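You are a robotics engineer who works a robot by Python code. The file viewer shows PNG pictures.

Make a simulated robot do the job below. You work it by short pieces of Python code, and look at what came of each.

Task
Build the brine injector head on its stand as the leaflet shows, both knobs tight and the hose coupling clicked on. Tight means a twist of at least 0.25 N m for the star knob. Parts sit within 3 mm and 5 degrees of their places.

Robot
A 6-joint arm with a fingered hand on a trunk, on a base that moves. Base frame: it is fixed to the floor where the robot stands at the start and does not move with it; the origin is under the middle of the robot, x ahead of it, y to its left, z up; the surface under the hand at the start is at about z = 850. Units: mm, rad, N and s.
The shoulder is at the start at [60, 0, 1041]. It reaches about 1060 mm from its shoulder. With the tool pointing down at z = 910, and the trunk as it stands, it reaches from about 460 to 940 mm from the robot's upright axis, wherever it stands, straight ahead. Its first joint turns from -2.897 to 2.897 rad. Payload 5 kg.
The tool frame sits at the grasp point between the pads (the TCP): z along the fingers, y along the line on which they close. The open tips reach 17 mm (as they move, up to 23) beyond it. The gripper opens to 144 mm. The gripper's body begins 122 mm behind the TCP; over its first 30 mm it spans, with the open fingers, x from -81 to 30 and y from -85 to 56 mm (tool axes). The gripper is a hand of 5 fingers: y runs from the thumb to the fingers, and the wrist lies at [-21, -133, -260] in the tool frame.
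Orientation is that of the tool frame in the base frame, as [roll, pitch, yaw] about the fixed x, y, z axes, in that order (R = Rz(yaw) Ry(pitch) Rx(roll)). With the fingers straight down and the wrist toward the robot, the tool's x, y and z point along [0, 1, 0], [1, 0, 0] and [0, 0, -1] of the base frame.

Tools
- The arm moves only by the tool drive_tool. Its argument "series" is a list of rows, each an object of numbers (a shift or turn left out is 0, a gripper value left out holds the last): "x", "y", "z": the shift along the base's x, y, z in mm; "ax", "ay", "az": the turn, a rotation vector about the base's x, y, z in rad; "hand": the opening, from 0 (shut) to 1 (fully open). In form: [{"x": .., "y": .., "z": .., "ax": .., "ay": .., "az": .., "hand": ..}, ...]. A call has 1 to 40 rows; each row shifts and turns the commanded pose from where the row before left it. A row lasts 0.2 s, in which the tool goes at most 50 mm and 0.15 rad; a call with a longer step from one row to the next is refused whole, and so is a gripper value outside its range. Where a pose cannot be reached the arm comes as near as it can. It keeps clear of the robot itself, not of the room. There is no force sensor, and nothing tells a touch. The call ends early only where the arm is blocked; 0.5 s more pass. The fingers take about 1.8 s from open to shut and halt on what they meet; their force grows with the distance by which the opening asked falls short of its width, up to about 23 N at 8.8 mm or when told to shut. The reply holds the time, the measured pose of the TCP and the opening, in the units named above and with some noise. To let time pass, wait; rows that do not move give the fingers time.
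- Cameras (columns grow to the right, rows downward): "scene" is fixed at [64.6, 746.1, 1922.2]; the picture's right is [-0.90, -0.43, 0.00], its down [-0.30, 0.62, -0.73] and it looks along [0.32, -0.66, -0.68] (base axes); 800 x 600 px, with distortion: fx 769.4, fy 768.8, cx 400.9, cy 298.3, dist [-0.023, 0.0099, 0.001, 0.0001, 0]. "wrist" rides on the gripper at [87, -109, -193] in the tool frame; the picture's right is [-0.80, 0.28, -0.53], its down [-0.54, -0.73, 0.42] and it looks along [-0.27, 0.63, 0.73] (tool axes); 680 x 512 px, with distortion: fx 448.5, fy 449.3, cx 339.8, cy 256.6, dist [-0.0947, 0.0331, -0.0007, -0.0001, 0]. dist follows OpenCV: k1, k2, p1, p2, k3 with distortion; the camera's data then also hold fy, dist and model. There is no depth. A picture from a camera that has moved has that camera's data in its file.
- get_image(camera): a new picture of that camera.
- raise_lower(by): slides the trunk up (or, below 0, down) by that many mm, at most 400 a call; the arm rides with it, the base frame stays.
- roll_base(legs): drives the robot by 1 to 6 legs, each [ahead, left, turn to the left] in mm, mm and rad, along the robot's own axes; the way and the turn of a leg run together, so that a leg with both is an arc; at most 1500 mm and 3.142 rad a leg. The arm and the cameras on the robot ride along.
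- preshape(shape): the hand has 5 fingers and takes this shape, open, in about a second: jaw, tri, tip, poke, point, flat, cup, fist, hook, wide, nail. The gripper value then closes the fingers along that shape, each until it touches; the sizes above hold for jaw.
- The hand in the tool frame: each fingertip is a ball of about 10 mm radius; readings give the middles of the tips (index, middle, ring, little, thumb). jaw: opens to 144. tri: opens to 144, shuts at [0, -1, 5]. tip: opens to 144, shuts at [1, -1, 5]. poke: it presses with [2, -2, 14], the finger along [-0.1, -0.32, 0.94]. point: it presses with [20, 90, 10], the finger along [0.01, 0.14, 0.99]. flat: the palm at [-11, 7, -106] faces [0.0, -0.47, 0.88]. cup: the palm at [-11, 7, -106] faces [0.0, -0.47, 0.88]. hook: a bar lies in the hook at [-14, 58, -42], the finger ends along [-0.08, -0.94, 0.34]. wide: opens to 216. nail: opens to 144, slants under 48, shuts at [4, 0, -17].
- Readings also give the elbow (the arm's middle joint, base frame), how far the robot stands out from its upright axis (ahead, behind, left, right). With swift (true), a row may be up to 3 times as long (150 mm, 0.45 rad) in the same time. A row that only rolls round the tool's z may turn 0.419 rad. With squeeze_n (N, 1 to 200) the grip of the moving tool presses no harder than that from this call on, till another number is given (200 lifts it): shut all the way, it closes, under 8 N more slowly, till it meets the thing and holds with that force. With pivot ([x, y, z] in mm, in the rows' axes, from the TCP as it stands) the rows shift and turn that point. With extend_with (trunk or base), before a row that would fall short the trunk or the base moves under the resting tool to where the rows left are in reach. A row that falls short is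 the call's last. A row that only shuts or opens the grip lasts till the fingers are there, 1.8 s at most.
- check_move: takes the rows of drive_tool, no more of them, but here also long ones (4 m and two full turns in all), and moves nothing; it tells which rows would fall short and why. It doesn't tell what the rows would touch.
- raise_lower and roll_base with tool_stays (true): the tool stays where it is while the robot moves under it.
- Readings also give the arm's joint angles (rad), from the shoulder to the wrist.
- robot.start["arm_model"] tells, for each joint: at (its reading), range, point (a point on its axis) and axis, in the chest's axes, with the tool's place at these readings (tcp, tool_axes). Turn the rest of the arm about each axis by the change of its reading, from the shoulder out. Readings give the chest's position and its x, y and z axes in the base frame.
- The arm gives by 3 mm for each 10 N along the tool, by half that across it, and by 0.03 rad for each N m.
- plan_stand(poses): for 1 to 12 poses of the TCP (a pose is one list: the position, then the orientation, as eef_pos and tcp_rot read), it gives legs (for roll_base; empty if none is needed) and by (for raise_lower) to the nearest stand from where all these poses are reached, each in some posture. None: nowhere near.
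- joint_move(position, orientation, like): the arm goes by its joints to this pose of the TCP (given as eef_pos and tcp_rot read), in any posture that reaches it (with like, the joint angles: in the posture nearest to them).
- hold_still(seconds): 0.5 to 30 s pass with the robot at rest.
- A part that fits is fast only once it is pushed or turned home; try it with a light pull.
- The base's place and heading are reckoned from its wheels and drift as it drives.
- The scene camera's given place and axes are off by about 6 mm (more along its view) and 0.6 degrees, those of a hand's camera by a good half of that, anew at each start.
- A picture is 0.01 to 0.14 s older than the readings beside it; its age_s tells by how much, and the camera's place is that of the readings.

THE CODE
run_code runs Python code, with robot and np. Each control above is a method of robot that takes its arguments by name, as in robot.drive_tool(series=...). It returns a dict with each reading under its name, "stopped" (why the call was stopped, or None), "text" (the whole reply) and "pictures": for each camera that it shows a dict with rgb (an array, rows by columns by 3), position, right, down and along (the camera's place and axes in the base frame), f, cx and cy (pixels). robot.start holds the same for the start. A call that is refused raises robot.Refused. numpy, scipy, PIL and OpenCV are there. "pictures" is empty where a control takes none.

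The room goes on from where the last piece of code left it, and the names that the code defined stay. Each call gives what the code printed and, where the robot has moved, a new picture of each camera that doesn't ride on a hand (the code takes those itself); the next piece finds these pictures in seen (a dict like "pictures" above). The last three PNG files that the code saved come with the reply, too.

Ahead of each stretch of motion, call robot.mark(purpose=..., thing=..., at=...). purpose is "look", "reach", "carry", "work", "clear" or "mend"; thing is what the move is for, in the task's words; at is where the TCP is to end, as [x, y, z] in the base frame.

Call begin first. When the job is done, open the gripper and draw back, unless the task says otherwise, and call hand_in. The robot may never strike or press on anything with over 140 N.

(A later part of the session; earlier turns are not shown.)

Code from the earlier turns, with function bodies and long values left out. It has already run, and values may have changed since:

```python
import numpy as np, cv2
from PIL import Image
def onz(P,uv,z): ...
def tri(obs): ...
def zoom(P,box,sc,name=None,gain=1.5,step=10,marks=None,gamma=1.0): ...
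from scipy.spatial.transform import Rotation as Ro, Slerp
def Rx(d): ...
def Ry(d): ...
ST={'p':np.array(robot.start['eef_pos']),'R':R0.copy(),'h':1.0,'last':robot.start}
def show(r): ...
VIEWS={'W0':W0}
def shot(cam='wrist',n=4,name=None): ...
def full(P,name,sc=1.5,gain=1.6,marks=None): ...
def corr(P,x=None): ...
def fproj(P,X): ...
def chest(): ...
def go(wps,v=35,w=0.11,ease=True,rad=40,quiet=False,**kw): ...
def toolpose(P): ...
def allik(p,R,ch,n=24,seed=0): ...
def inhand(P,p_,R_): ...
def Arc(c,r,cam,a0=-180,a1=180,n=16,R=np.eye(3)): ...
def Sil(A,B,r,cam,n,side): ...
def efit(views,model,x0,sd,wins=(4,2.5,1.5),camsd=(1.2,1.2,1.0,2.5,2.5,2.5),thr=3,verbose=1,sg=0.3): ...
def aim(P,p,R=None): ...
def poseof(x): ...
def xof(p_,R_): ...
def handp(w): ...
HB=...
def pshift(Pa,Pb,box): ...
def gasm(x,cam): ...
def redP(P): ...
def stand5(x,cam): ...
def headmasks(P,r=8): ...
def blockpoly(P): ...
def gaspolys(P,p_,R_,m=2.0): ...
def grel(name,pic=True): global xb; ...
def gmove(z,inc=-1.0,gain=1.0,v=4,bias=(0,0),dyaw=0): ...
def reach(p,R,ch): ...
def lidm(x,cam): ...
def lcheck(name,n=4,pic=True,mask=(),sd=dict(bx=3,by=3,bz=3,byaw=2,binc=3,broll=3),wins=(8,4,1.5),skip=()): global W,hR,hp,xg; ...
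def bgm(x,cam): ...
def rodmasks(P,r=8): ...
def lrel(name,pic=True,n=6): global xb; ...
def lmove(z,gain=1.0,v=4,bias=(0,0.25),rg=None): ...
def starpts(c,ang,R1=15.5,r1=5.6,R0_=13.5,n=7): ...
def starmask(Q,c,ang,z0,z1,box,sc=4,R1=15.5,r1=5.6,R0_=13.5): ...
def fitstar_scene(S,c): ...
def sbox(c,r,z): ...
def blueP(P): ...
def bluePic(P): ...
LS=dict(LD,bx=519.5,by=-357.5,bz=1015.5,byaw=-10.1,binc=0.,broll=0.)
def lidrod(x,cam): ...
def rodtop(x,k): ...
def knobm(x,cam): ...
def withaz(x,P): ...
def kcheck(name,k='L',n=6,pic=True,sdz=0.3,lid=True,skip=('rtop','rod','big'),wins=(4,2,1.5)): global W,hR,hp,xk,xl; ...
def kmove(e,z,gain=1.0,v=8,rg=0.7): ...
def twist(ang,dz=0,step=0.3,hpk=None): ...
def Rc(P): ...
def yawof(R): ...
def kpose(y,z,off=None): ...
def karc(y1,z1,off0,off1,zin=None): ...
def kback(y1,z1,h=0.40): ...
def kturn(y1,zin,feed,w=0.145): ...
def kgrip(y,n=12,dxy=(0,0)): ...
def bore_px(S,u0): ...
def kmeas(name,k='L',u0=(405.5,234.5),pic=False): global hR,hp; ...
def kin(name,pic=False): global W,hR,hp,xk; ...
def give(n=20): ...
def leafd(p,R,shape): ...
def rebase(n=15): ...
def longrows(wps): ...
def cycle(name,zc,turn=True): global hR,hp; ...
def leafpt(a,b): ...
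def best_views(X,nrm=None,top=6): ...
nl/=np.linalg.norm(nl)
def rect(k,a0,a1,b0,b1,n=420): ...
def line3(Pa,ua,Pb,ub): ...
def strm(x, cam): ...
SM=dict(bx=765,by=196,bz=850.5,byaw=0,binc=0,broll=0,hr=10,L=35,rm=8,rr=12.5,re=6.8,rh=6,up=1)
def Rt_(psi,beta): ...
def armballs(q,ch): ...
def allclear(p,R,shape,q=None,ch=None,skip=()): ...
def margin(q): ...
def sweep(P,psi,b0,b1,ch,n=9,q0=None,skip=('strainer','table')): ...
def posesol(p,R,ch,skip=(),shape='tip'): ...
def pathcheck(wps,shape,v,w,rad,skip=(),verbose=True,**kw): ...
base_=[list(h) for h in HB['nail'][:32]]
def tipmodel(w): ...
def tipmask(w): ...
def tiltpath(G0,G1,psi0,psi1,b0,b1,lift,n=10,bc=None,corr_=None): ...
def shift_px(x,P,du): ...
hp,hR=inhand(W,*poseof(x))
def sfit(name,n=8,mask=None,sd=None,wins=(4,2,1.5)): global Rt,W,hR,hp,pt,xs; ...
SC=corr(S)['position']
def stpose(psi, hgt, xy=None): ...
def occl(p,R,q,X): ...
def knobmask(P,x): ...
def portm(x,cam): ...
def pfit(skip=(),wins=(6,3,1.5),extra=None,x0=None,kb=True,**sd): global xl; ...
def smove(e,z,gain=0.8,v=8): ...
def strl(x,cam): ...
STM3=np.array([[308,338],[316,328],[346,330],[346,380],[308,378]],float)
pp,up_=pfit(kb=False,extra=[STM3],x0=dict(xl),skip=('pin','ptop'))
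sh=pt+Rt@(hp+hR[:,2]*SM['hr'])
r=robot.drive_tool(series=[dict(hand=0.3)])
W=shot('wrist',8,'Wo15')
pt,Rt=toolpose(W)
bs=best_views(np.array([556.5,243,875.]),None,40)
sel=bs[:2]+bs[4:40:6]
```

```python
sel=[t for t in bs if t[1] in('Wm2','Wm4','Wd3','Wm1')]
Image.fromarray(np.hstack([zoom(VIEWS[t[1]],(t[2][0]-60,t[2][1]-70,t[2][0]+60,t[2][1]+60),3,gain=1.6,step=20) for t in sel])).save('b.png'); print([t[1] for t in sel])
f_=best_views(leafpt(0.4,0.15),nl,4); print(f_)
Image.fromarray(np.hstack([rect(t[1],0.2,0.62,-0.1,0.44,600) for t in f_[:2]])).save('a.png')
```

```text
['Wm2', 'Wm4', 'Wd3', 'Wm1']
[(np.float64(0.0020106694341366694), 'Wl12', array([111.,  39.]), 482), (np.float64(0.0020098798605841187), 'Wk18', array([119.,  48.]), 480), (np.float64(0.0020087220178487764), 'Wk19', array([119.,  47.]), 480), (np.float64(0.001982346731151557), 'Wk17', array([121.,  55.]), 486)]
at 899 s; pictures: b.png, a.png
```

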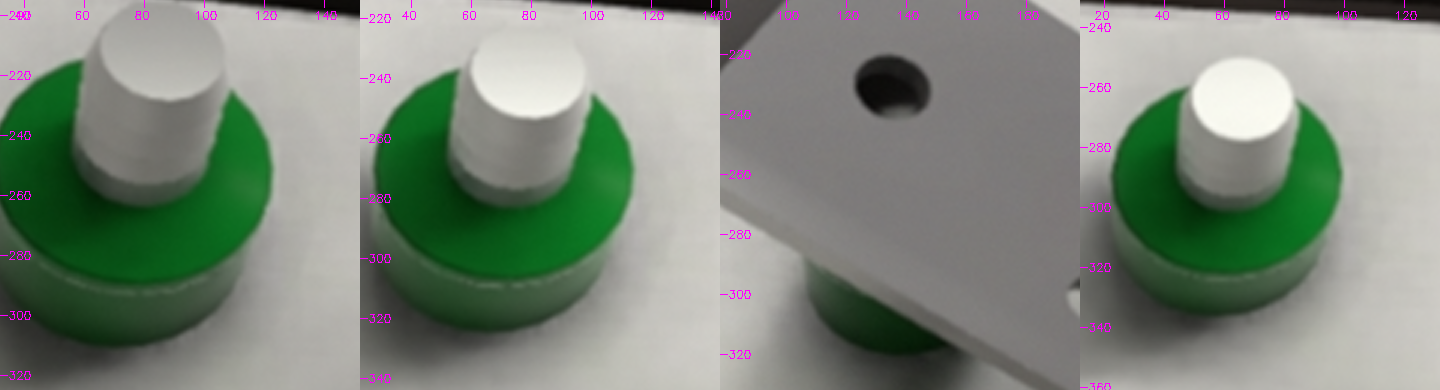

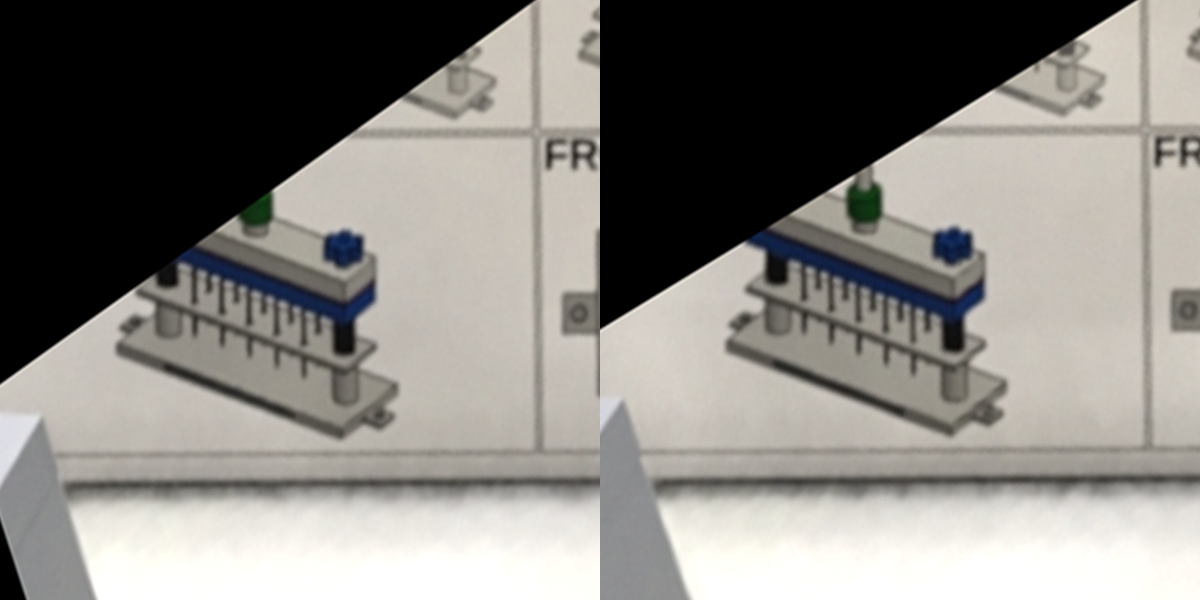

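```python
print(tri([(pshift(corr(VIEWS[k]),np.zeros(3)) if 0 else corr(VIEWS[k]),u_) for k,u_ in [('Wm2',(85,211.5)),('Wm4',(79,238)),('Wm1',(66,264))]]))
print(onz(corr(VIEWS['So0']),(254,484.2),908.5), onz(corr(VIEWS['Wm1']),(66,264),908.5), onz(corr(VIEWS['Wm4']),(79,238),908.5))
def cplm(x,cam):
    # origin: middle of the skirt's lower face, z up
    p_,R_=poseof(x); A=lambda s:p_+R_@[0,0,s]; m={}
    m['foot']=Arc(A(0.4),x['rb']-0.2,cam,-78,78,14,R_)
    for sd_ in(-1,1):
        m['side%d'%sd_]=Sil(A(2),A(x['hb']-2),x['rb'],cam,6,sd_)
        m['back%d'%sd_]=Arc(A(x['hb']),x['rb'],cam,*((98,138) if sd_>0 else (-138,-98)),6,R_)
    m['top']=Arc(A(x['H']),x['rt'],cam,-180,180,16,R_)
    if x.get('bf',1): m['bfoot']=Arc(A(x['hc']),x['rc'],cam,-70,70,8,R_)
    return m
CM=dict(bx=553,by=248,bz=850.5,byaw=0,binc=0,broll=0,rb=18,hb=25,H=58,rt=6.3,hc=33,rc=8)
ims=[]
for k,u0 in (('Wm1',(66,264)),('Wm4',(79,238)),('So0',(254,484.2))):
    P=VIEWS[k]; c=onz(corr(P),u0,908.5).ravel()
    x,o=efit([dict(P=P,fix=True,mask=[])],cplm,dict(CM,bx=c[0],by=c[1]),dict(bx=3,by=3,rb=1,hb=4,H=4,rt=1,hc=4,rc=0.7),wins=(6,3,2,1.5) if k[0]=='W' else (2.5,1.5,1),verbose=1)
    u=fproj(corr(P),poseof(x)[0]+[0,0,25]).ravel(); s_=55 if k[0]=='W' else 22; ims.append(zoom(P,(u[0]-s_,u[1]-s_,u[0]+s_,u[1]+s_),440/2/s_+1e-6,gain=1.6,marks=o[0]['u'][o[0]['ok']])[:439,:439])
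Image.fromarray(np.hstack(ims)).save('a.png')
```

```text
(array([552.59, 250.06, 908.05]), [np.float64(0.7823540471163942), np.float64(0.5632402022530805), np.float64(0.3298958644849457)])
[[556.2  242.86 908.5 ]] [[552.74 249.59 908.5 ]] [[553.08 249.96 908.5 ]]
  view 0 n 56 mad 0.1 [0. 0. 0. 0. 0. 0.]
  bx 552.66±0.05, by 249.11±0.13, rb 17.58±0.08, hb 27.83±0.54, H 59.44±0.32, rt 6.92±0.04, hc 39.92±0.75, rc 8.71±0.20
  view 0 n 52 mad 0.12 [0. 0. 0. 0. 0. 0.]
  bx 552.99±0.05, by 249.42±0.12, rb 17.62±0.07, hb 27.68±0.45, H 59.25±0.32, rt 6.86±0.06, hc 39.81±0.59, rc 8.79±0.17
  view 0 n 60 mad 0.1 [0. 0. 0. 0. 0. 0.]
  bx 556.13±0.19, by 243.60±0.19, rb 17.43±0.13, hb 28.11±0.79, H 58.26±0.59, rt 7.39±0.20, hc 31.96±1.03, rc 8.16±0.49
at 899 s; pictures: a.png
```

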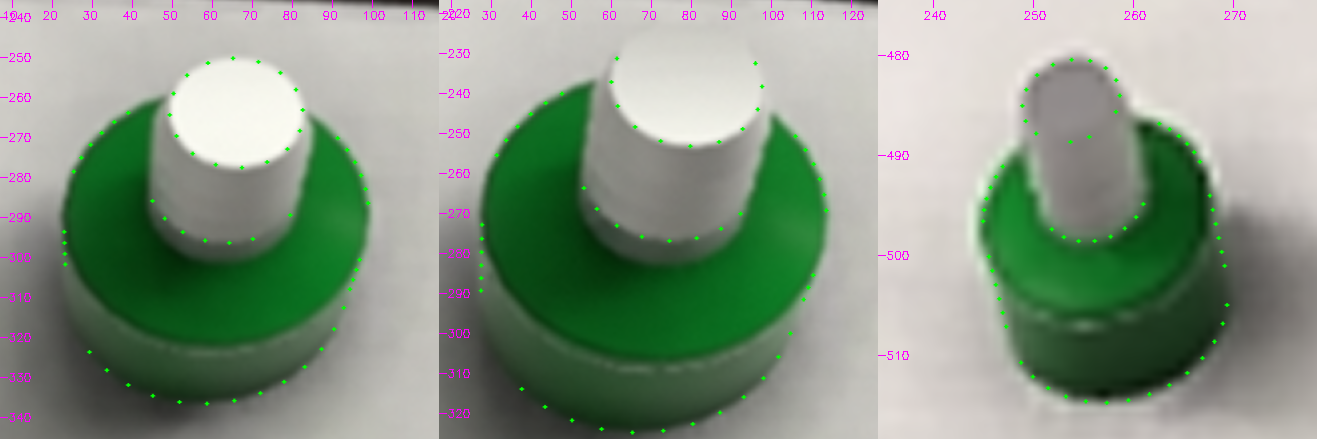

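```python
CM.update(bx=552.7,by=249.3,rb=17.6,hb=27.8,H=58.8,rt=6.9,hc=39.8,rc=8.75); PC=np.array([552.7,249.3,850.5]); ch=chest()
for psi in range(-90,61,15):
    R_=Rt_(psi,0); out=[]
    for p_ in (PC+[0,0,24],np.array([519.3,-355,1053+28]),np.array([519.3,-355,1053.])):
        sols=[q for q in allik(p_,R_,ch,n=8) if q[5]>0]
        if not sols: out.append('none'); continue
        q=max(sols,key=margin); out.append('%s m%.2f %s sight %d'%(q[4:].round(1).tolist(),margin(q),allclear(p_,R_,'tri',q,ch,('port','lid','table','coupling','strainer')),occl(p_,R_,q,p_-[0,0,25])))
    print(psi,' | '.join(out))
```

```text
-90 [-1.1, 1.9, 1.8] m0.90 (53, 'neigh') sight 13 | [-1.0, 1.4, 0.7] m1.04 (59, 'heads') sight 28 | [-1.0, 1.3, 0.8] m0.97 (31, 'heads') sight 30
-75 [-1.1, 1.7, 1.7] m0.78 (55, 'neigh') sight 5 | [-0.8, 1.2, 0.5] m0.97 (59, 'heads') sight 31 | [-0.8, 1.1, 0.5] m0.90 (31, 'heads') sight 29
-60 [-1.1, 1.5, 1.6] m0.66 (58, 'neigh') sight -11 | [-0.5, 1.1, 0.1] m0.94 (59, 'heads') sight 28 | [-0.5, 1.0, 0.2] m0.87 (31, 'heads') sight 26
-45 [-1.1, 1.3, 1.5] m0.55 (64, 'neigh') sight -12 | [-0.3, 1.0, -0.3] m0.94 (59, 'heads') sight 32 | [-0.2, 0.9, -0.3] m0.87 (31, 'heads') sight 30
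-30 [-1.1, 1.0, 1.4] m0.45 (70, 'neigh') sight -9 | [-0.0, 1.1, -0.7] m0.97 (59, 'heads') sight 40 | [0.0, 1.0, -0.7] m0.90 (31, 'heads') sight 39
-15 [-1.0, 0.8, 1.2] m0.37 (71, 'neigh') sight -6 | [0.1, 1.2, -1.1] m1.04 (59, 'heads') sight 51 | [0.2, 1.2, -1.1] m0.97 (31, 'heads') sight 50
0 [-0.8, 0.6, 0.9] m0.32 (66, 'neigh') sight -9 | [0.2, 1.4, -1.5] m1.12 (59, 'heads') sight 59 | [0.2, 1.4, -1.5] m1.08 (31, 'heads') sight 58
15 [-0.4, 0.4, 0.3] m0.30 (60, 'neigh') sight 27 | [0.1, 1.7, -1.8] m0.98 (59, 'heads') sight 60 | [0.2, 1.6, -1.8] m1.06 (31, 'heads') sight 59
30 [0.2, 0.4, -0.6] m0.32 (56, 'neigh') sight 41 | [0.0, 1.9, -2.1] m0.82 (59, 'heads') sight 60 | [0.1, 1.8, -2.1] m0.88 (31, 'heads') sight 59
45 [0.5, 0.6, -1.2] m0.37 (54, 'neigh') sight 42 | [-0.1, 2.2, -2.4] m0.55 (59, 'heads') sight 56 | [-0.1, 2.1, -2.4] m0.57 (31, 'heads') sight 55
60 [0.6, 0.8, -1.6] m0.45 (54, 'neigh') sight 42 | [-0.5, 2.6, -2.9] m0.11 (59, 'heads') sight 51 | [-0.3, 2.5, -2.8] m0.19 (31, 'heads') sight 50
at 899 s; pictures: none, as the robot has not moved
```

```python
robot.mark(purpose='reach',thing='hose coupling',at=[553.,249.,875.])
r=robot.preshape(shape='tri'); ST['h']=1.0; show(r); rebase()
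PSC=-45; RC=Rt_(PSC,0); pc_=PC+[0,0,24]-RC@[0,-1.5,0]
wps=[(ST['p']+[5,8,60],Rt_(-55,-40),0.9),(np.r_[530,-60,1110],Rt_(-50,-10),0.6),(np.r_[545,190,1020],RC,0.44),(pc_+[0,0,75],RC,0.44)]
HB['trio']=base_+[[x_,82,5,10] for x_ in(-12,12)]+[[x_,78,-25,12] for x_ in(-12,12)]+[[0,-83,3,11],[2,-78,-25,13],[4,-70,-55,15]]
ok=pathcheck(wps,'trio',40,0.1,50,skip=('strainer',))
```

```text
t 899.9 pos [ 530.5 -350.7 1058.7] err [ 1.86 -3.18 -2.22] rot err mrad [3.1 3.2 1.1] w 141.3 stop None
  tips [[11.4, 79.6, 5.8], [-13.1, 79.2, 4.9], [-35.9, -9.9, -79.0], [-51.9, -12.3, -88.0], [0.2, -81.8, 2.4]] q [0.36, 0.244, 0.0, 1.56, -1.511, 1.534, 0.169]
19 every row is in reach
[530, -347, 1076] 34 knobL q6 1.54 ; [533, -338, 1109] 58 knobL q6 1.57 ; [533, -308, 1119] 67 knobL q6 1.59 ; [533, -268, 1118] 70 knobL q6 1.59 ; [532, -229, 1116] 64 knobL q6 1.59 ; [532, -190, 1115] 59 knobL q6 1.59 ; [531, -150, 1113] 59 knobL q6 1.59 ; [531, -111, 1112] 69 knobL q6 1.58 ; [531, -72, 1108] 93 knobL q6 1.57 ; [532, -34, 1100] 112 rack q6 1.57 ; [534, 3, 1087] 100 rack q6 1.58 ; [536, 40, 1074] 87 rack q6 1.57 ; [538, 77, 1061] 74 rack q6 1.57 ; [540, 114, 1047] 62 rack q6 1.56 ; [543, 151, 1034] 50 rack q6 1.55 ; [545, 184, 1016] 42 rack q6 1.51 ; [549, 213, 992] 42 rack q6 1.49 ; [552, 238, 962] 60 rack q6 1.45 ; [554, 248, 950] 56 coupling q6 1.44 ; 
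q end [-0.67  0.03  0.    1.91 -1.11  1.44  1.31] max dq 0.10
at 900 s; pictures: scene
```

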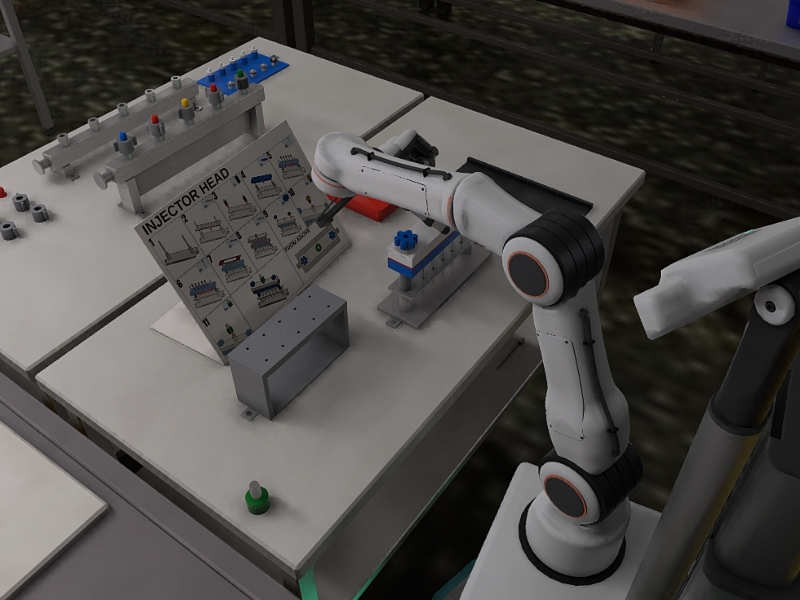

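```python
r=go(wps,v=40,w=0.1,rad=50,squeeze_n=200)
W=shot('wrist',8,'Wp_1'); pt,Rt=toolpose(W)
x,o=efit([dict(P=W,fix=True,mask=[handp(63)])],cplm,dict(CM),dict(bx=3,by=3,bz=0.5),wins=(7,3,1.5),verbose=1); XC=dict(x)
zoom(W,(200,280,360,440),6,'a.png',gain=1.6,marks=o[0]['u'][o[0]['ok']])
S=shot('scene',8,'Sp_1'); zoom(S,(410,180,470,235),14,'b.png',gain=1.6);
```

```text
t 904.8 pos [556.  247.7 946.9] err [ 2.24 -0.54 -2.6 ] rot err mrad [-1.8 -3.2 -1.4] w 63.1 stop None
  tips [[12.3, 42.2, 6.6], [-13.1, 41.5, 6.0], [-35.2, -9.4, -78.1], [-51.9, -12.3, -88.0], [-0.1, -42.9, 3.8]] q [-0.665, 0.037, 0.0, 1.911, -1.108, 1.433, 1.312]
  view 0 n 53 mad 0.27 [0. 0. 0. 0. 0. 0.]
  bx 554.91±0.05, by 251.53±0.18, bz 850.15±0.33
at 905 s; pictures: scene, a.png, b.png
```

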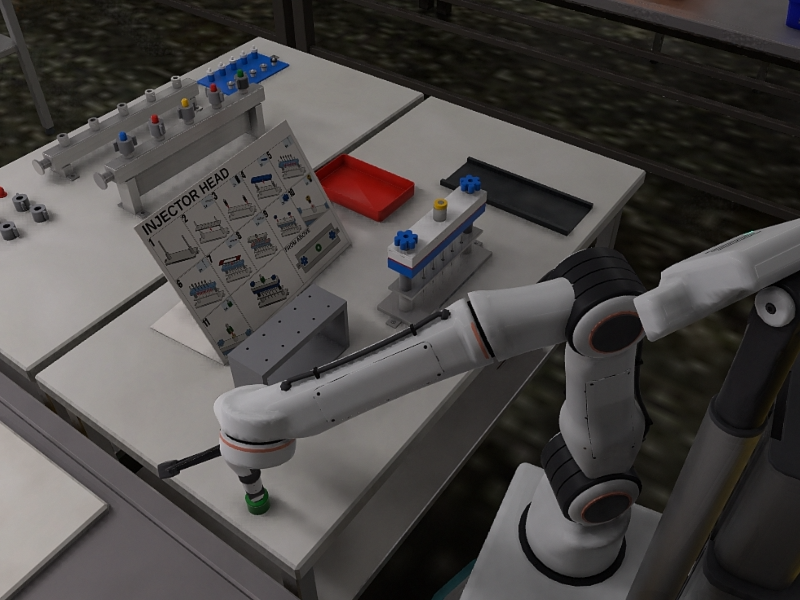

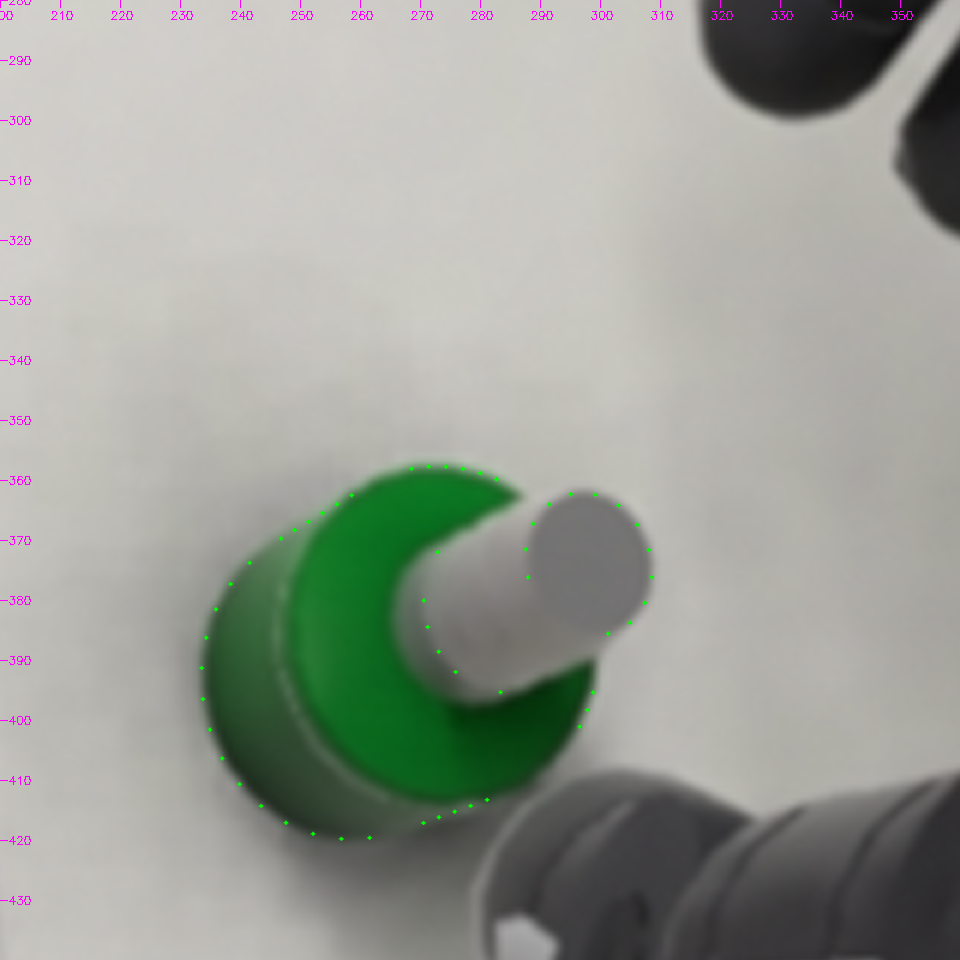

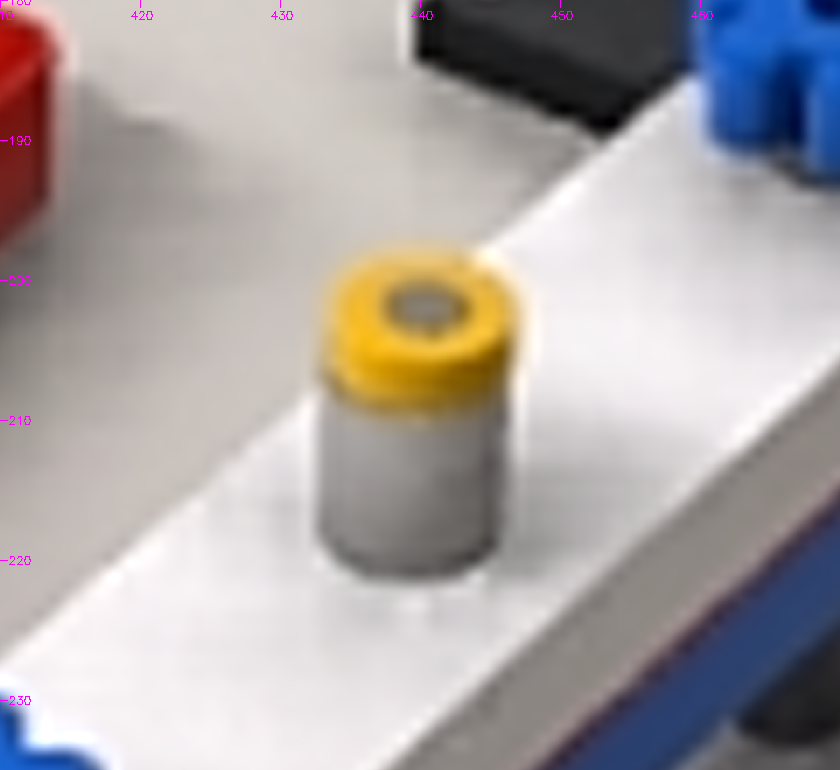

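```python
p=poseof(XC)[0]*[1,1,0]+[0,0,850.4+24]-RC@[0,-2.2,0]; cp,cR=aim(W,p,RC)
r=go([(cp+[0,0,40],cR),(cp,cR)],v=16,w=0.04,rad=10)
W=shot('wrist',8,'Wp_2'); pt,Rt=toolpose(W)
x,o=efit([dict(P=W,fix=True,mask=[handp(63)])],cplm,dict(XC),dict(bx=3,by=3,bz=0.7),wins=(7,3,1.5),verbose=1); XC=dict(x); print('in hand',((poseof(x)[0]-pt)@Rt).round(1))
zoom(W,(260,270,420,430),6,'a.png',gain=1.6,marks=o[0]['u'][o[0]['ok']]);
```

```text
t 906.5 pos [554.1 248.5 876.5] err [ 0.08 -1.13 -0.92] rot err mrad [-5.3 -5.  -1.4] w 63.1 stop None
  tips [[12.3, 42.2, 6.6], [-13.1, 41.5, 6.0], [-35.2, -9.4, -78.1], [-51.9, -12.3, -88.0], [-0.1, -42.9, 3.8]] q [-0.668, 0.106, 0.0, 2.011, -1.103, 1.276, 1.494]
  view 0 n 47 mad 0.31 [0. 0. 0. 0. 0. 0.]
  bx 554.91±0.05, by 249.80±0.20, bz 849.05±0.30
in hand [ 1.5 -1.4 27.9]
at 906 s; pictures: scene, a.png
```

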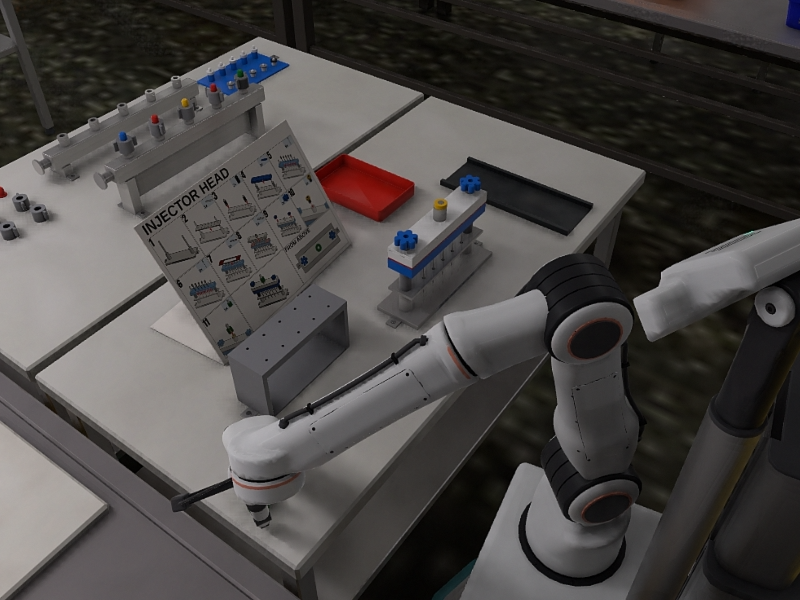

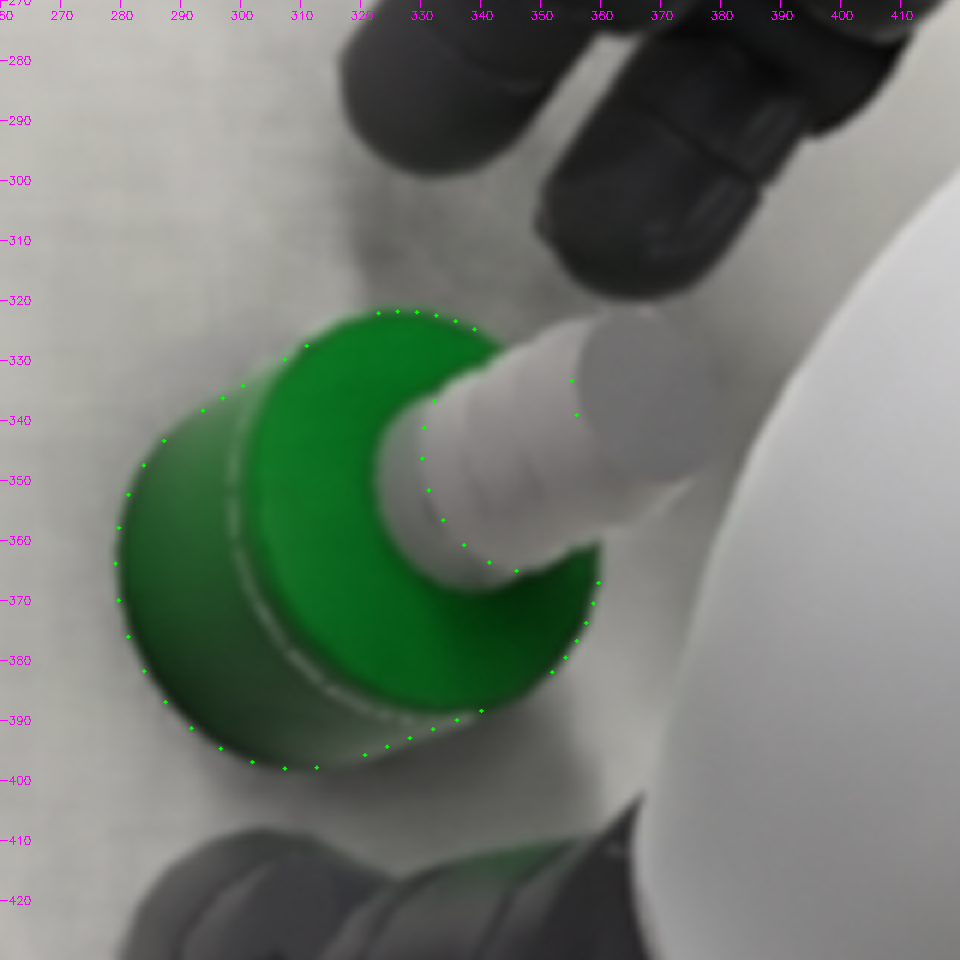

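```python
CPM=[np.array([[270,400],[300,372],[335,385],[372,385],[385,330],[420,250],[680,100],[680,512],[270,512]],float),np.array([[300,300],[312,322],[345,326],[356,318],[385,330],[400,200],[330,230]],float)]
d=Rt@np.array([0.9,0.3,3.0]); r=robot.drive_tool(series=[dict(x=d[0],y=d[1],z=d[2]),dict(hand=0.0)],squeeze_n=200); ST['p']=ST['p']+d; ST['h']=0.0; show(r)
W=shot('wrist',8,'Wp_3'); pt,Rt=toolpose(W)
x,o=efit([dict(P=W,fix=True,mask=CPM)],cplm,dict(XC,bz=850.3),dict(bx=3,by=3,bz=0.2,rb=.3,hb=1,H=1,hc=1,rc=.3,rt=.3),wins=(6,3,1.5),verbose=1); XC=dict(x); hp,hR=inhand(W,*poseof(x)); print('in hand',hp.round(1),hR[:,2].round(3))
a=zoom(W,(265,290,405,430),4.7,gain=1.8,marks=o[0]['u'][o[0]['ok']])
robot.mark(purpose='carry',thing='hose coupling onto the port',at=[520.,-354.,1080.])
r=go([(ST['p']+[0,0,22],None)],v=9)
def cfit(name,n=8,sd=None,wins=(4,2,1.5),skip=()):
    global W,pt,Rt,hp,hR
    W=shot('wrist',n,name); pt,Rt=toolpose(W)
    def pose(x):
        R_=hR@Rx(x['a'])@Ry(x['b']); return hp+hR@[0,0,19]+np.array([x['dx'],x['dy'],x['dz']])-R_@[0,0,19],R_
    def mdl(x,cam):
        p_,R_=pose(x); return cplm(dict(XC,**xof(pt+Rt@p_,Rt@R_)),cam)
    x,o=efit([dict(P=W,fix=True,mask=CPM,skip=skip)],mdl,dict(a=0,b=0,dx=0,dy=0,dz=0),sd or dict(a=2,b=2,dx=1,dy=1,dz=0.25),wins=wins,verbose=0)
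    hp,hR=pose(x); print(' foot in hand',hp.round(1),'axis',hR[:,2].round(3),'n',int(o[0]['ok'].sum())); return o[0]['u'][o[0]['ok']]
u_=cfit('Wp_4'); b=zoom(W,(265,290,405,430),4.7,gain=1.8,marks=u_); Image.fromarray(np.hstack([a,b])).save('a.png')
```

```text
t 908.6 pos [555.6 247.4 873.5] err [ 0.72 -2.64 -0.92] rot err mrad [-4.6 -5.7 -1.4] w 25.5 stop None
  tips [[11.8, 18.8, 6.3], [-11.1, 20.5, 4.7], [-36.3, -10.6, -81.6], [-51.2, -10.5, -91.1], [0.2, -26.0, 3.3]] q [-0.665, 0.112, 0.0, 2.014, -1.103, 1.267, 1.503]
  view 0 n 32 mad 0.1 [0. 0. 0. 0. 0. 0.]
  bx 554.37±0.07, by 251.47±0.19, bz 850.30±0.20, rb 17.83±0.10, hb 26.08±0.43, H 59.10±0.36, rt 6.93±0.15, hc 39.10±0.43, rc 8.94±0.20
in hand [ 1.4 -2.2 21.4] [ 0.  0. -1.]
t 909.7 pos [556.4 249.  894.6] err [ 1.52 -1.04 -1.82] rot err mrad [-4.6 -5.7 -1.4] w 24.4 stop None
  tips [[13.0, 18.9, 6.2], [-13.0, 21.1, 4.8], [-34.8, -6.4, -92.9], [-53.1, -7.6, -100.1], [-1.2, -25.7, 3.2]] q [-0.665, 0.084, 0.0, 1.988, -1.101, 1.314, 1.445]
 foot in hand [ 1.2 -1.8 21.5] axis [ 0.01  0.   -1.  ] n 32
at 910 s; pictures: scene, a.png
```

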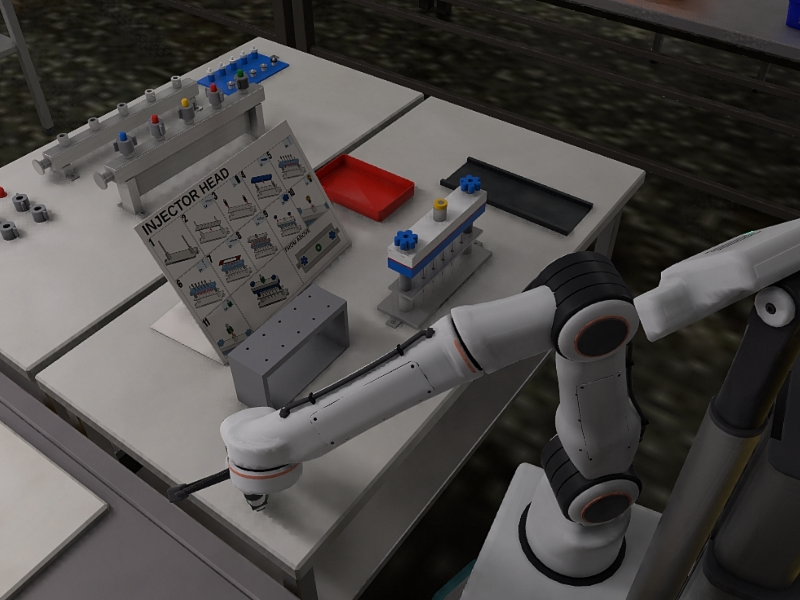

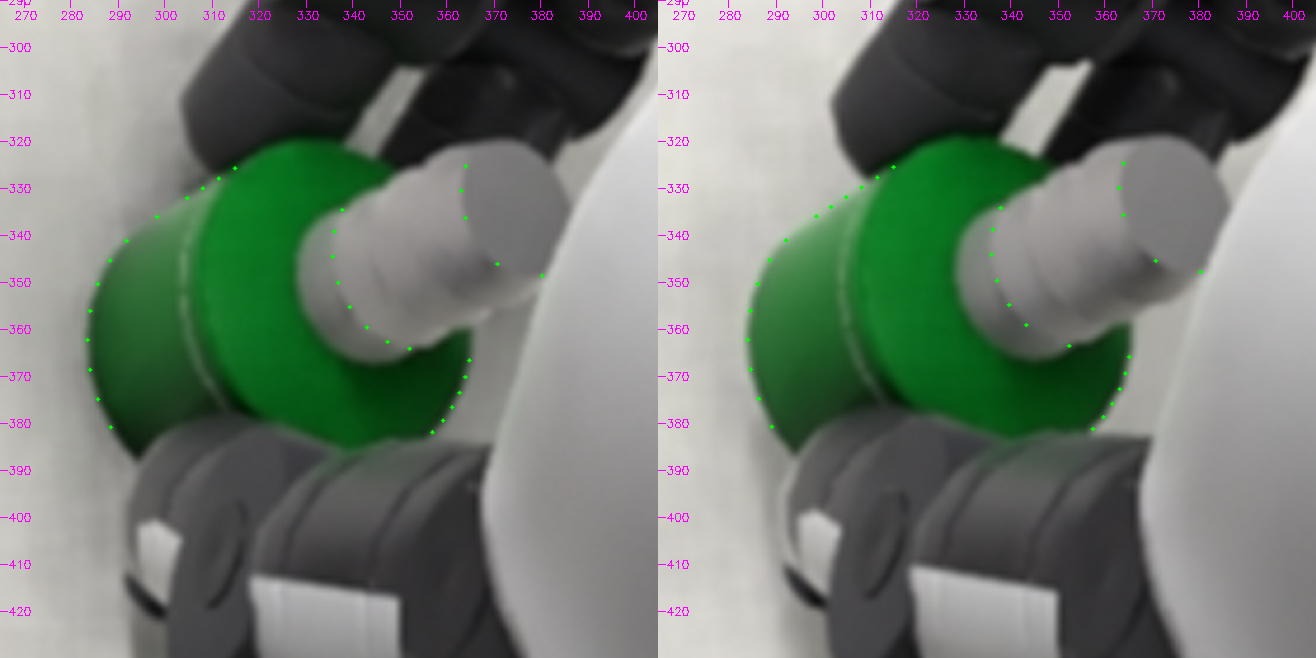

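```python
los=hp-np.array([87,-109,-193.]); los/=los[2]; hp=hp+los*(23.0-hp[2]); XC['rb']*=1.006; XC['hb']=26.3
u_=cfit('Wp_4',sd=dict(a=1,b=1,dx=1,dy=1,dz=0.05))
PT_=np.array([519.7,-354.7,1052.4]); Rn=Rt_(20,0); M=Ro.from_rotvec(np.cross(Rn@hR[:,2],[0,0,1.])).as_matrix(); Rn=M@Rn
cp,cR=aim(W,PT_+[0,0,25]-Rn@hp,Rn)
wps=[(ST['p']+[-8,-10,110],Rt_(-42,0)),(np.r_[525,-40,1110],Rt_(-15,0)),(cp+[3,45,22],Rt_(15,0)),(cp,cR)]
HB['tric']=[list(h) for h in HB['tri']]+[[0,-2,10,22]]
ok=pathcheck(wps,'tric',40,0.1,50,skip=('strainer','coupling'))
```

```text
foot in hand [ 0.6 -1.1 23. ] axis [ 0.    0.01 -1.  ] n 33
20 every row is in reach
[554, 249, 912] 28 table q6 1.34 ; [551, 245, 950] 66 table q6 1.42 ; [548, 237, 985] 101 rack q6 1.47 ; [545, 217, 1011] 103 rack q6 1.47 ; [543, 184, 1027] 96 rack q6 1.41 ; [540, 148, 1040] 89 rack q6 1.34 ; [537, 112, 1054] 92 rack q6 1.27 ; [534, 75, 1067] 101 rack q6 1.21 ; [531, 39, 1081] 109 rack q6 1.16 ; [528, 3, 1094] 117 rack q6 1.14 ; [526, -34, 1105] 124 rack q6 1.13 ; [525, -72, 1111] 127 rack q6 1.15 ; [525, -110, 1114] 101 knobL q6 1.20 ; [524, -149, 1116] 71 knobL q6 1.26 ; [524, -188, 1118] 49 knobL q6 1.35 ; [524, -226, 1120] 44 knobL q6 1.45 ; [524, -265, 1122] 46 knobL q6 1.56 ; [523, -303, 1121] 53 port q6 1.68 ; [521, -339, 1109] 32 port q6 1.77 ; [520, -353, 1102] 25 port q6 1.81 ; 
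q end [ 1.    0.33  0.    1.16  0.06  1.81 -1.9 ] max dq 0.27
at 910 s; pictures: scene
```

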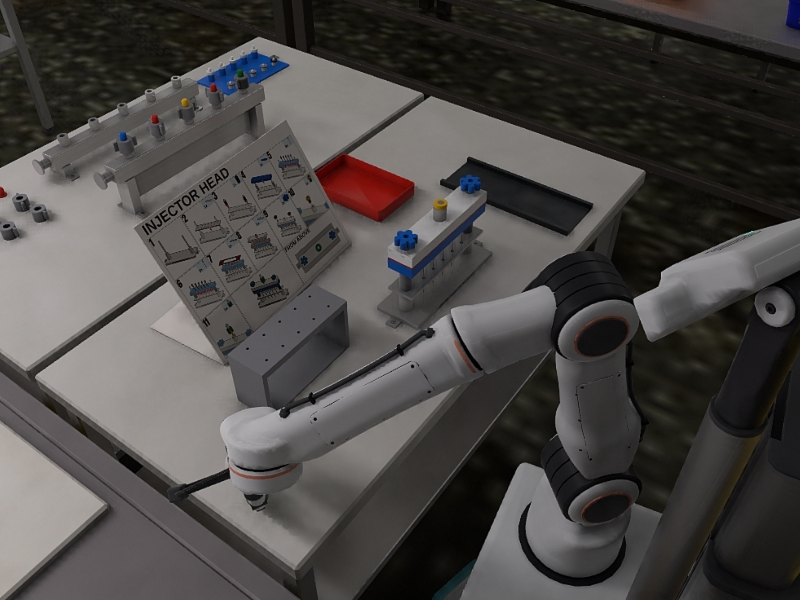

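```python
r=go(wps,v=40,w=0.1,rad=50)
u_=cfit('Wp_5',sd=dict(a=2,b=2,dx=1,dy=1,dz=0.1)); full(W,'a.png',1.5,1.4); zoom(W,(220,290,400,430),5.5,'b.png',gain=1.7,marks=u_)
S=shot('scene',10,'Sp_5'); zoom(S,(410,155,475,230),12,'c.png',gain=1.6);
```

```text
t 914.2 pos [ 519.8 -358.  1099.5] err [-0.7  -5.27 -2.25] rot err mrad [ 2.5  0.1 -8. ] w 23.4 stop None
  tips [[11.3, 19.2, 6.2], [-13.0, 21.1, 4.8], [-35.0, -5.4, -93.1], [-53.1, -7.6, -100.1], [1.1, -25.3, 3.9]] q [1.005, 0.326, 0.0, 1.175, 0.07, 1.798, -1.901]
 foot in hand [ 0.5 -1.2 23. ] axis [ 0.01  0.01 -1.  ] n 31
at 914 s; pictures: scene, a.png, b.png, c.png
```

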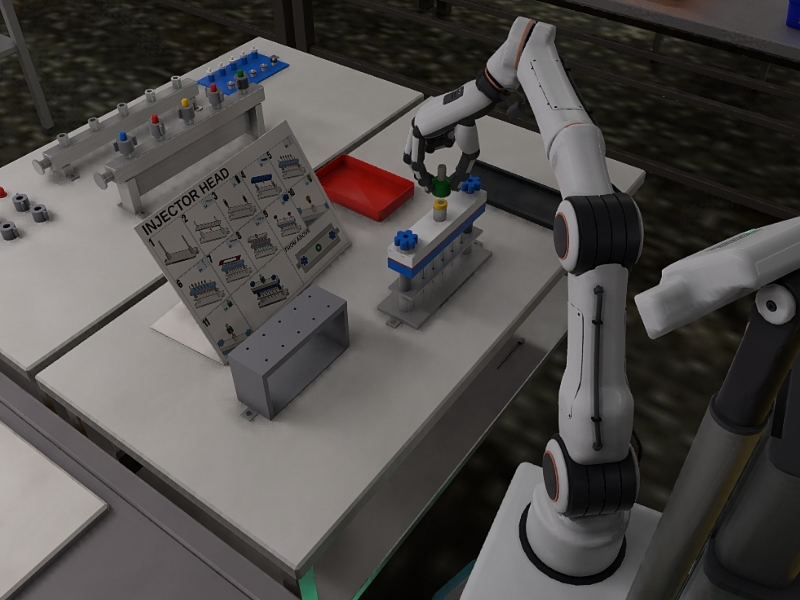

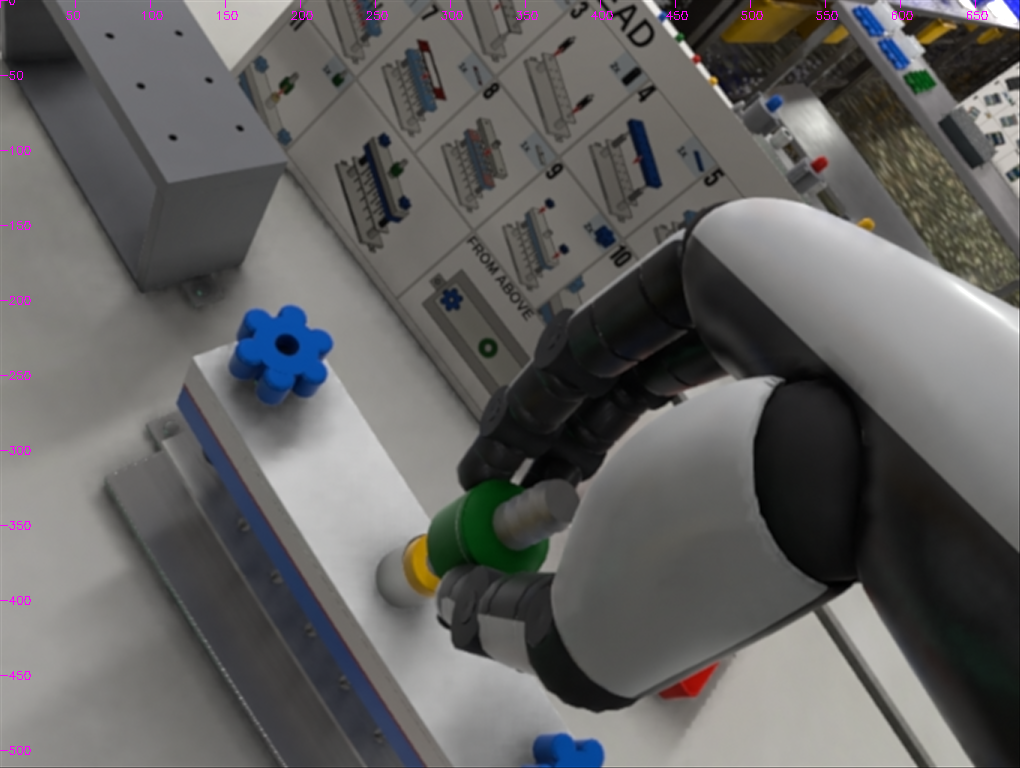

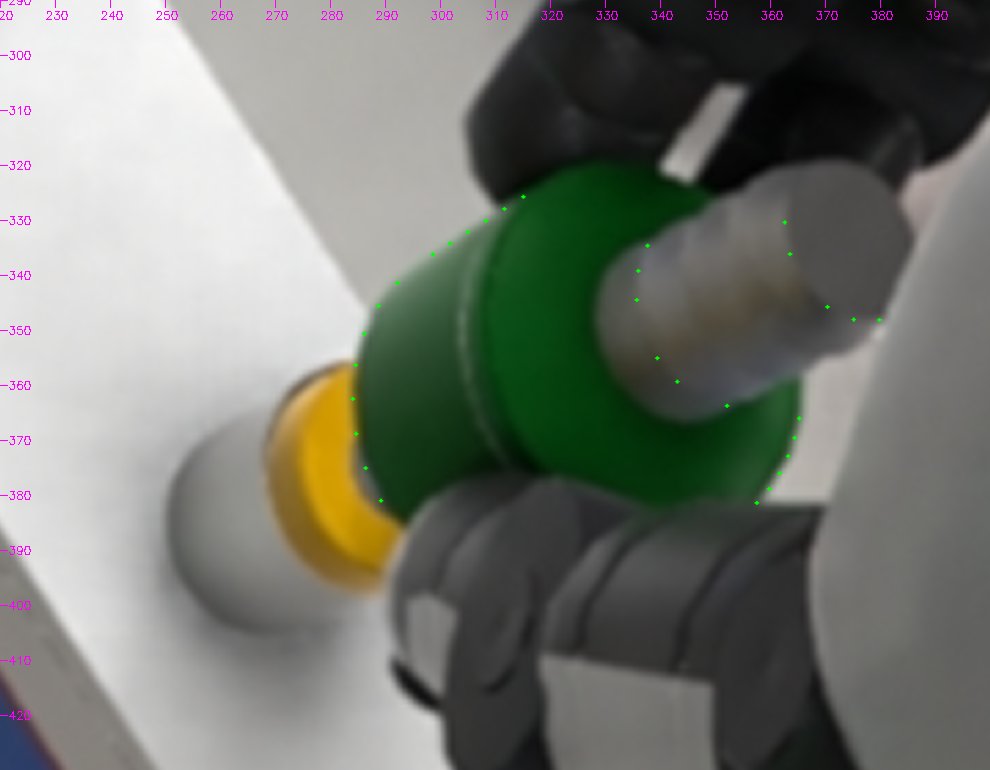

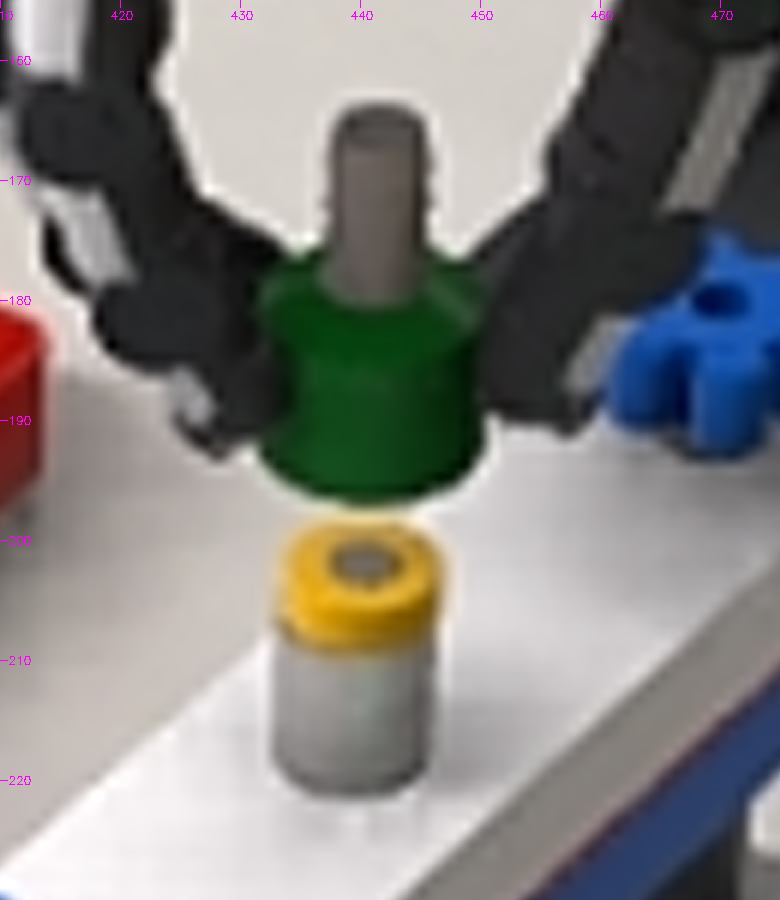

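```python
def cplhull(P,p_,R_,grow=1.5):
    a_=np.arange(20)*np.pi/10; X=np.vstack([p_+np.c_[(r_+grow)*np.cos(a_),(r_+grow)*np.sin(a_),0*a_+z_]@R_.T for r_,z_ in ((17.8,-0.7),(17.8,28),(7,59))]); return cv2.convexHull(fproj(corr(P),X).astype(np.float32)).reshape(-1,2)
def sport(x,cam):
    p_=np.array([x['bx'],x['by'],x['bz']]); m={'pfoot':Arc(p_,12.85,cam,-80,80,12)}
    for sd_ in(-1,1): m['ps%d'%sd_]=Sil(p_+[0,0,3],p_+[0,0,22],12.85,cam,6,sd_)
    return m
Ss=VIEWS['Sp_1']; c=onz(corr(Ss),(439.3,217.3),1015.4).ravel()
XP,o=efit([dict(P=Ss,fix=True,mask=[])],sport,dict(bx=c[0],by=c[1],bz=1015.4),dict(bx=3,by=3),wins=(2,1.5,1),verbose=1); PSs=np.array([XP['bx'],XP['by'],XP['bz']])
def scpl(x,cam):
    p_=np.array([x['bx'],x['by'],x['bz']]); m={'foot':Arc(p_+[0,0,0.4],17.5,cam,-62,62,12),'top':Arc(p_+[0,0,58.7],7.0,cam,100,260,8)}
    for sd_ in(-1,1): m['barb%d'%sd_]=Sil(p_+[0,0,47],p_+[0,0,56],7.7,cam,4,sd_); m['side%d'%sd_]=Sil(p_+[0,0,0.5],p_+[0,0,4],17.7,cam,2,sd_)
    return m
def ccheck(name,pic=True,sdz=0.1):
    global xl,S,ee
    u_=cfit(name,sd=dict(a=2,b=2,dx=1,dy=1,dz=sdz)); foot=pt+Rt@hp; ax=Rt@hR[:,2]
    x0=dict(LS,bx=520.0,by=-354.5); ms=[cplhull(W,foot,Rt@hR),CPM[0],handp(24)]+knobmask(W,x0)
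    xl,o=efit([dict(P=W,fix=True,mask=ms,skip=('kb','big','pin','ptop'))],portm,x0,dict(bx=3,by=3,bz=0.8,byaw=.5,binc=.25,broll=.25),wins=(6,3,1.5),verbose=0)
    p_,R_=poseof(xl); ew=foot-(p_+R_@[0,0,37.4]); up_=o[0]['u'][o[0]['ok']]
    S=shot('scene',10,name+'s'); g=PSs+[0,0,37.4]+ew
    xs_,os_=efit([dict(P=S,fix=True,mask=[])],scpl,dict(bx=g[0],by=g[1],bz=g[2]),dict(bx=3,by=3),wins=(2,1.5,1),verbose=0); es=np.array([xs_['bx'],xs_['by'],xs_['bz']])-PSs-[0,0,37.4]
    dw=(foot-W['position']); dw/=np.linalg.norm(dw); ds=(g-SC)/np.linalg.norm(g-SC)
    Aw=(np.eye(3)-np.outer(dw,dw))/0.35**2+np.outer(dw,dw)/1.5**2; As=(np.eye(3)-np.outer(ds,ds))/0.45**2
    ee=np.linalg.solve(Aw+As,Aw@ew+As@es); print(' wrist',ew.round(2),'scene',es.round(2),'joint',ee.round(2),'tilt',np.degrees(ax[:2]).round(1),'lid',p_.round(1))
    if pic:
        a=zoom(W,(235,300,395,430),4.5,gain=1.7,marks=np.vstack([u_,up_])); b=zoom(S,(415,165,470,230),9,gain=1.6,marks=os_[0]['u'][os_[0]['ok']]); Image.fromarray(np.hstack([a[:585],b[:585]])).save('a.png')
    return ee
e=ccheck('Wp_6')
```

```text
view 0 n 24 mad 0.1 [0. 0. 0. 0. 0. 0.]
  bx 518.37±0.19, by -366.91±0.31
 foot in hand [ 0.5 -1.2 23. ] axis [ 0.01  0.   -1.  ] n 31
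 wrist [-1.83 -0.68 23.58] scene [-0.58  0.37 23.58] joint [-0.74 -0.86 22.52] tilt [0.1 0. ] lid [ 519.5 -353.7 1014.5]
at 914 s; pictures: a.png
```

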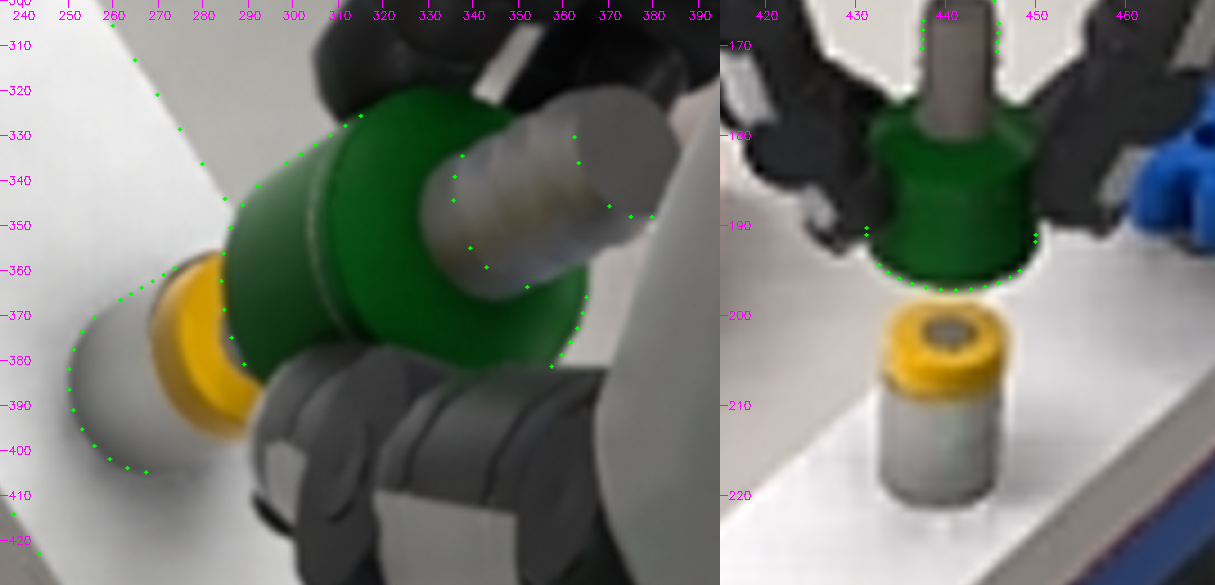

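```python
r=go([(ST['p']+[0.45,0.7,-19.5],None)],v=7)
e=ccheck('Wp_7')
```

```text
t 916.2 pos [ 521.3 -353.1 1080.4] err [ 0.35 -1.07 -1.85] rot err mrad [ 1.6 -0.2  1. ] w 23.4 stop None
  tips [[11.3, 19.2, 6.2], [-13.0, 21.1, 4.8], [-35.0, -5.4, -93.1], [-53.1, -7.6, -100.1], [1.1, -25.3, 3.9]] q [1.0, 0.319, 0.0, 1.229, 0.094, 1.745, -1.906]
 foot in hand [ 0.5 -1.1 23.1] axis [ 0.    0.01 -1.  ] n 31
 wrist [0.65 2.17 4.77] scene [2.17 3.48 4.77] joint [1.99 1.95 3.45] tilt [0.3 0.1] lid [ 518.9 -355.2 1016.2]
at 916 s; pictures: scene, a.png
```

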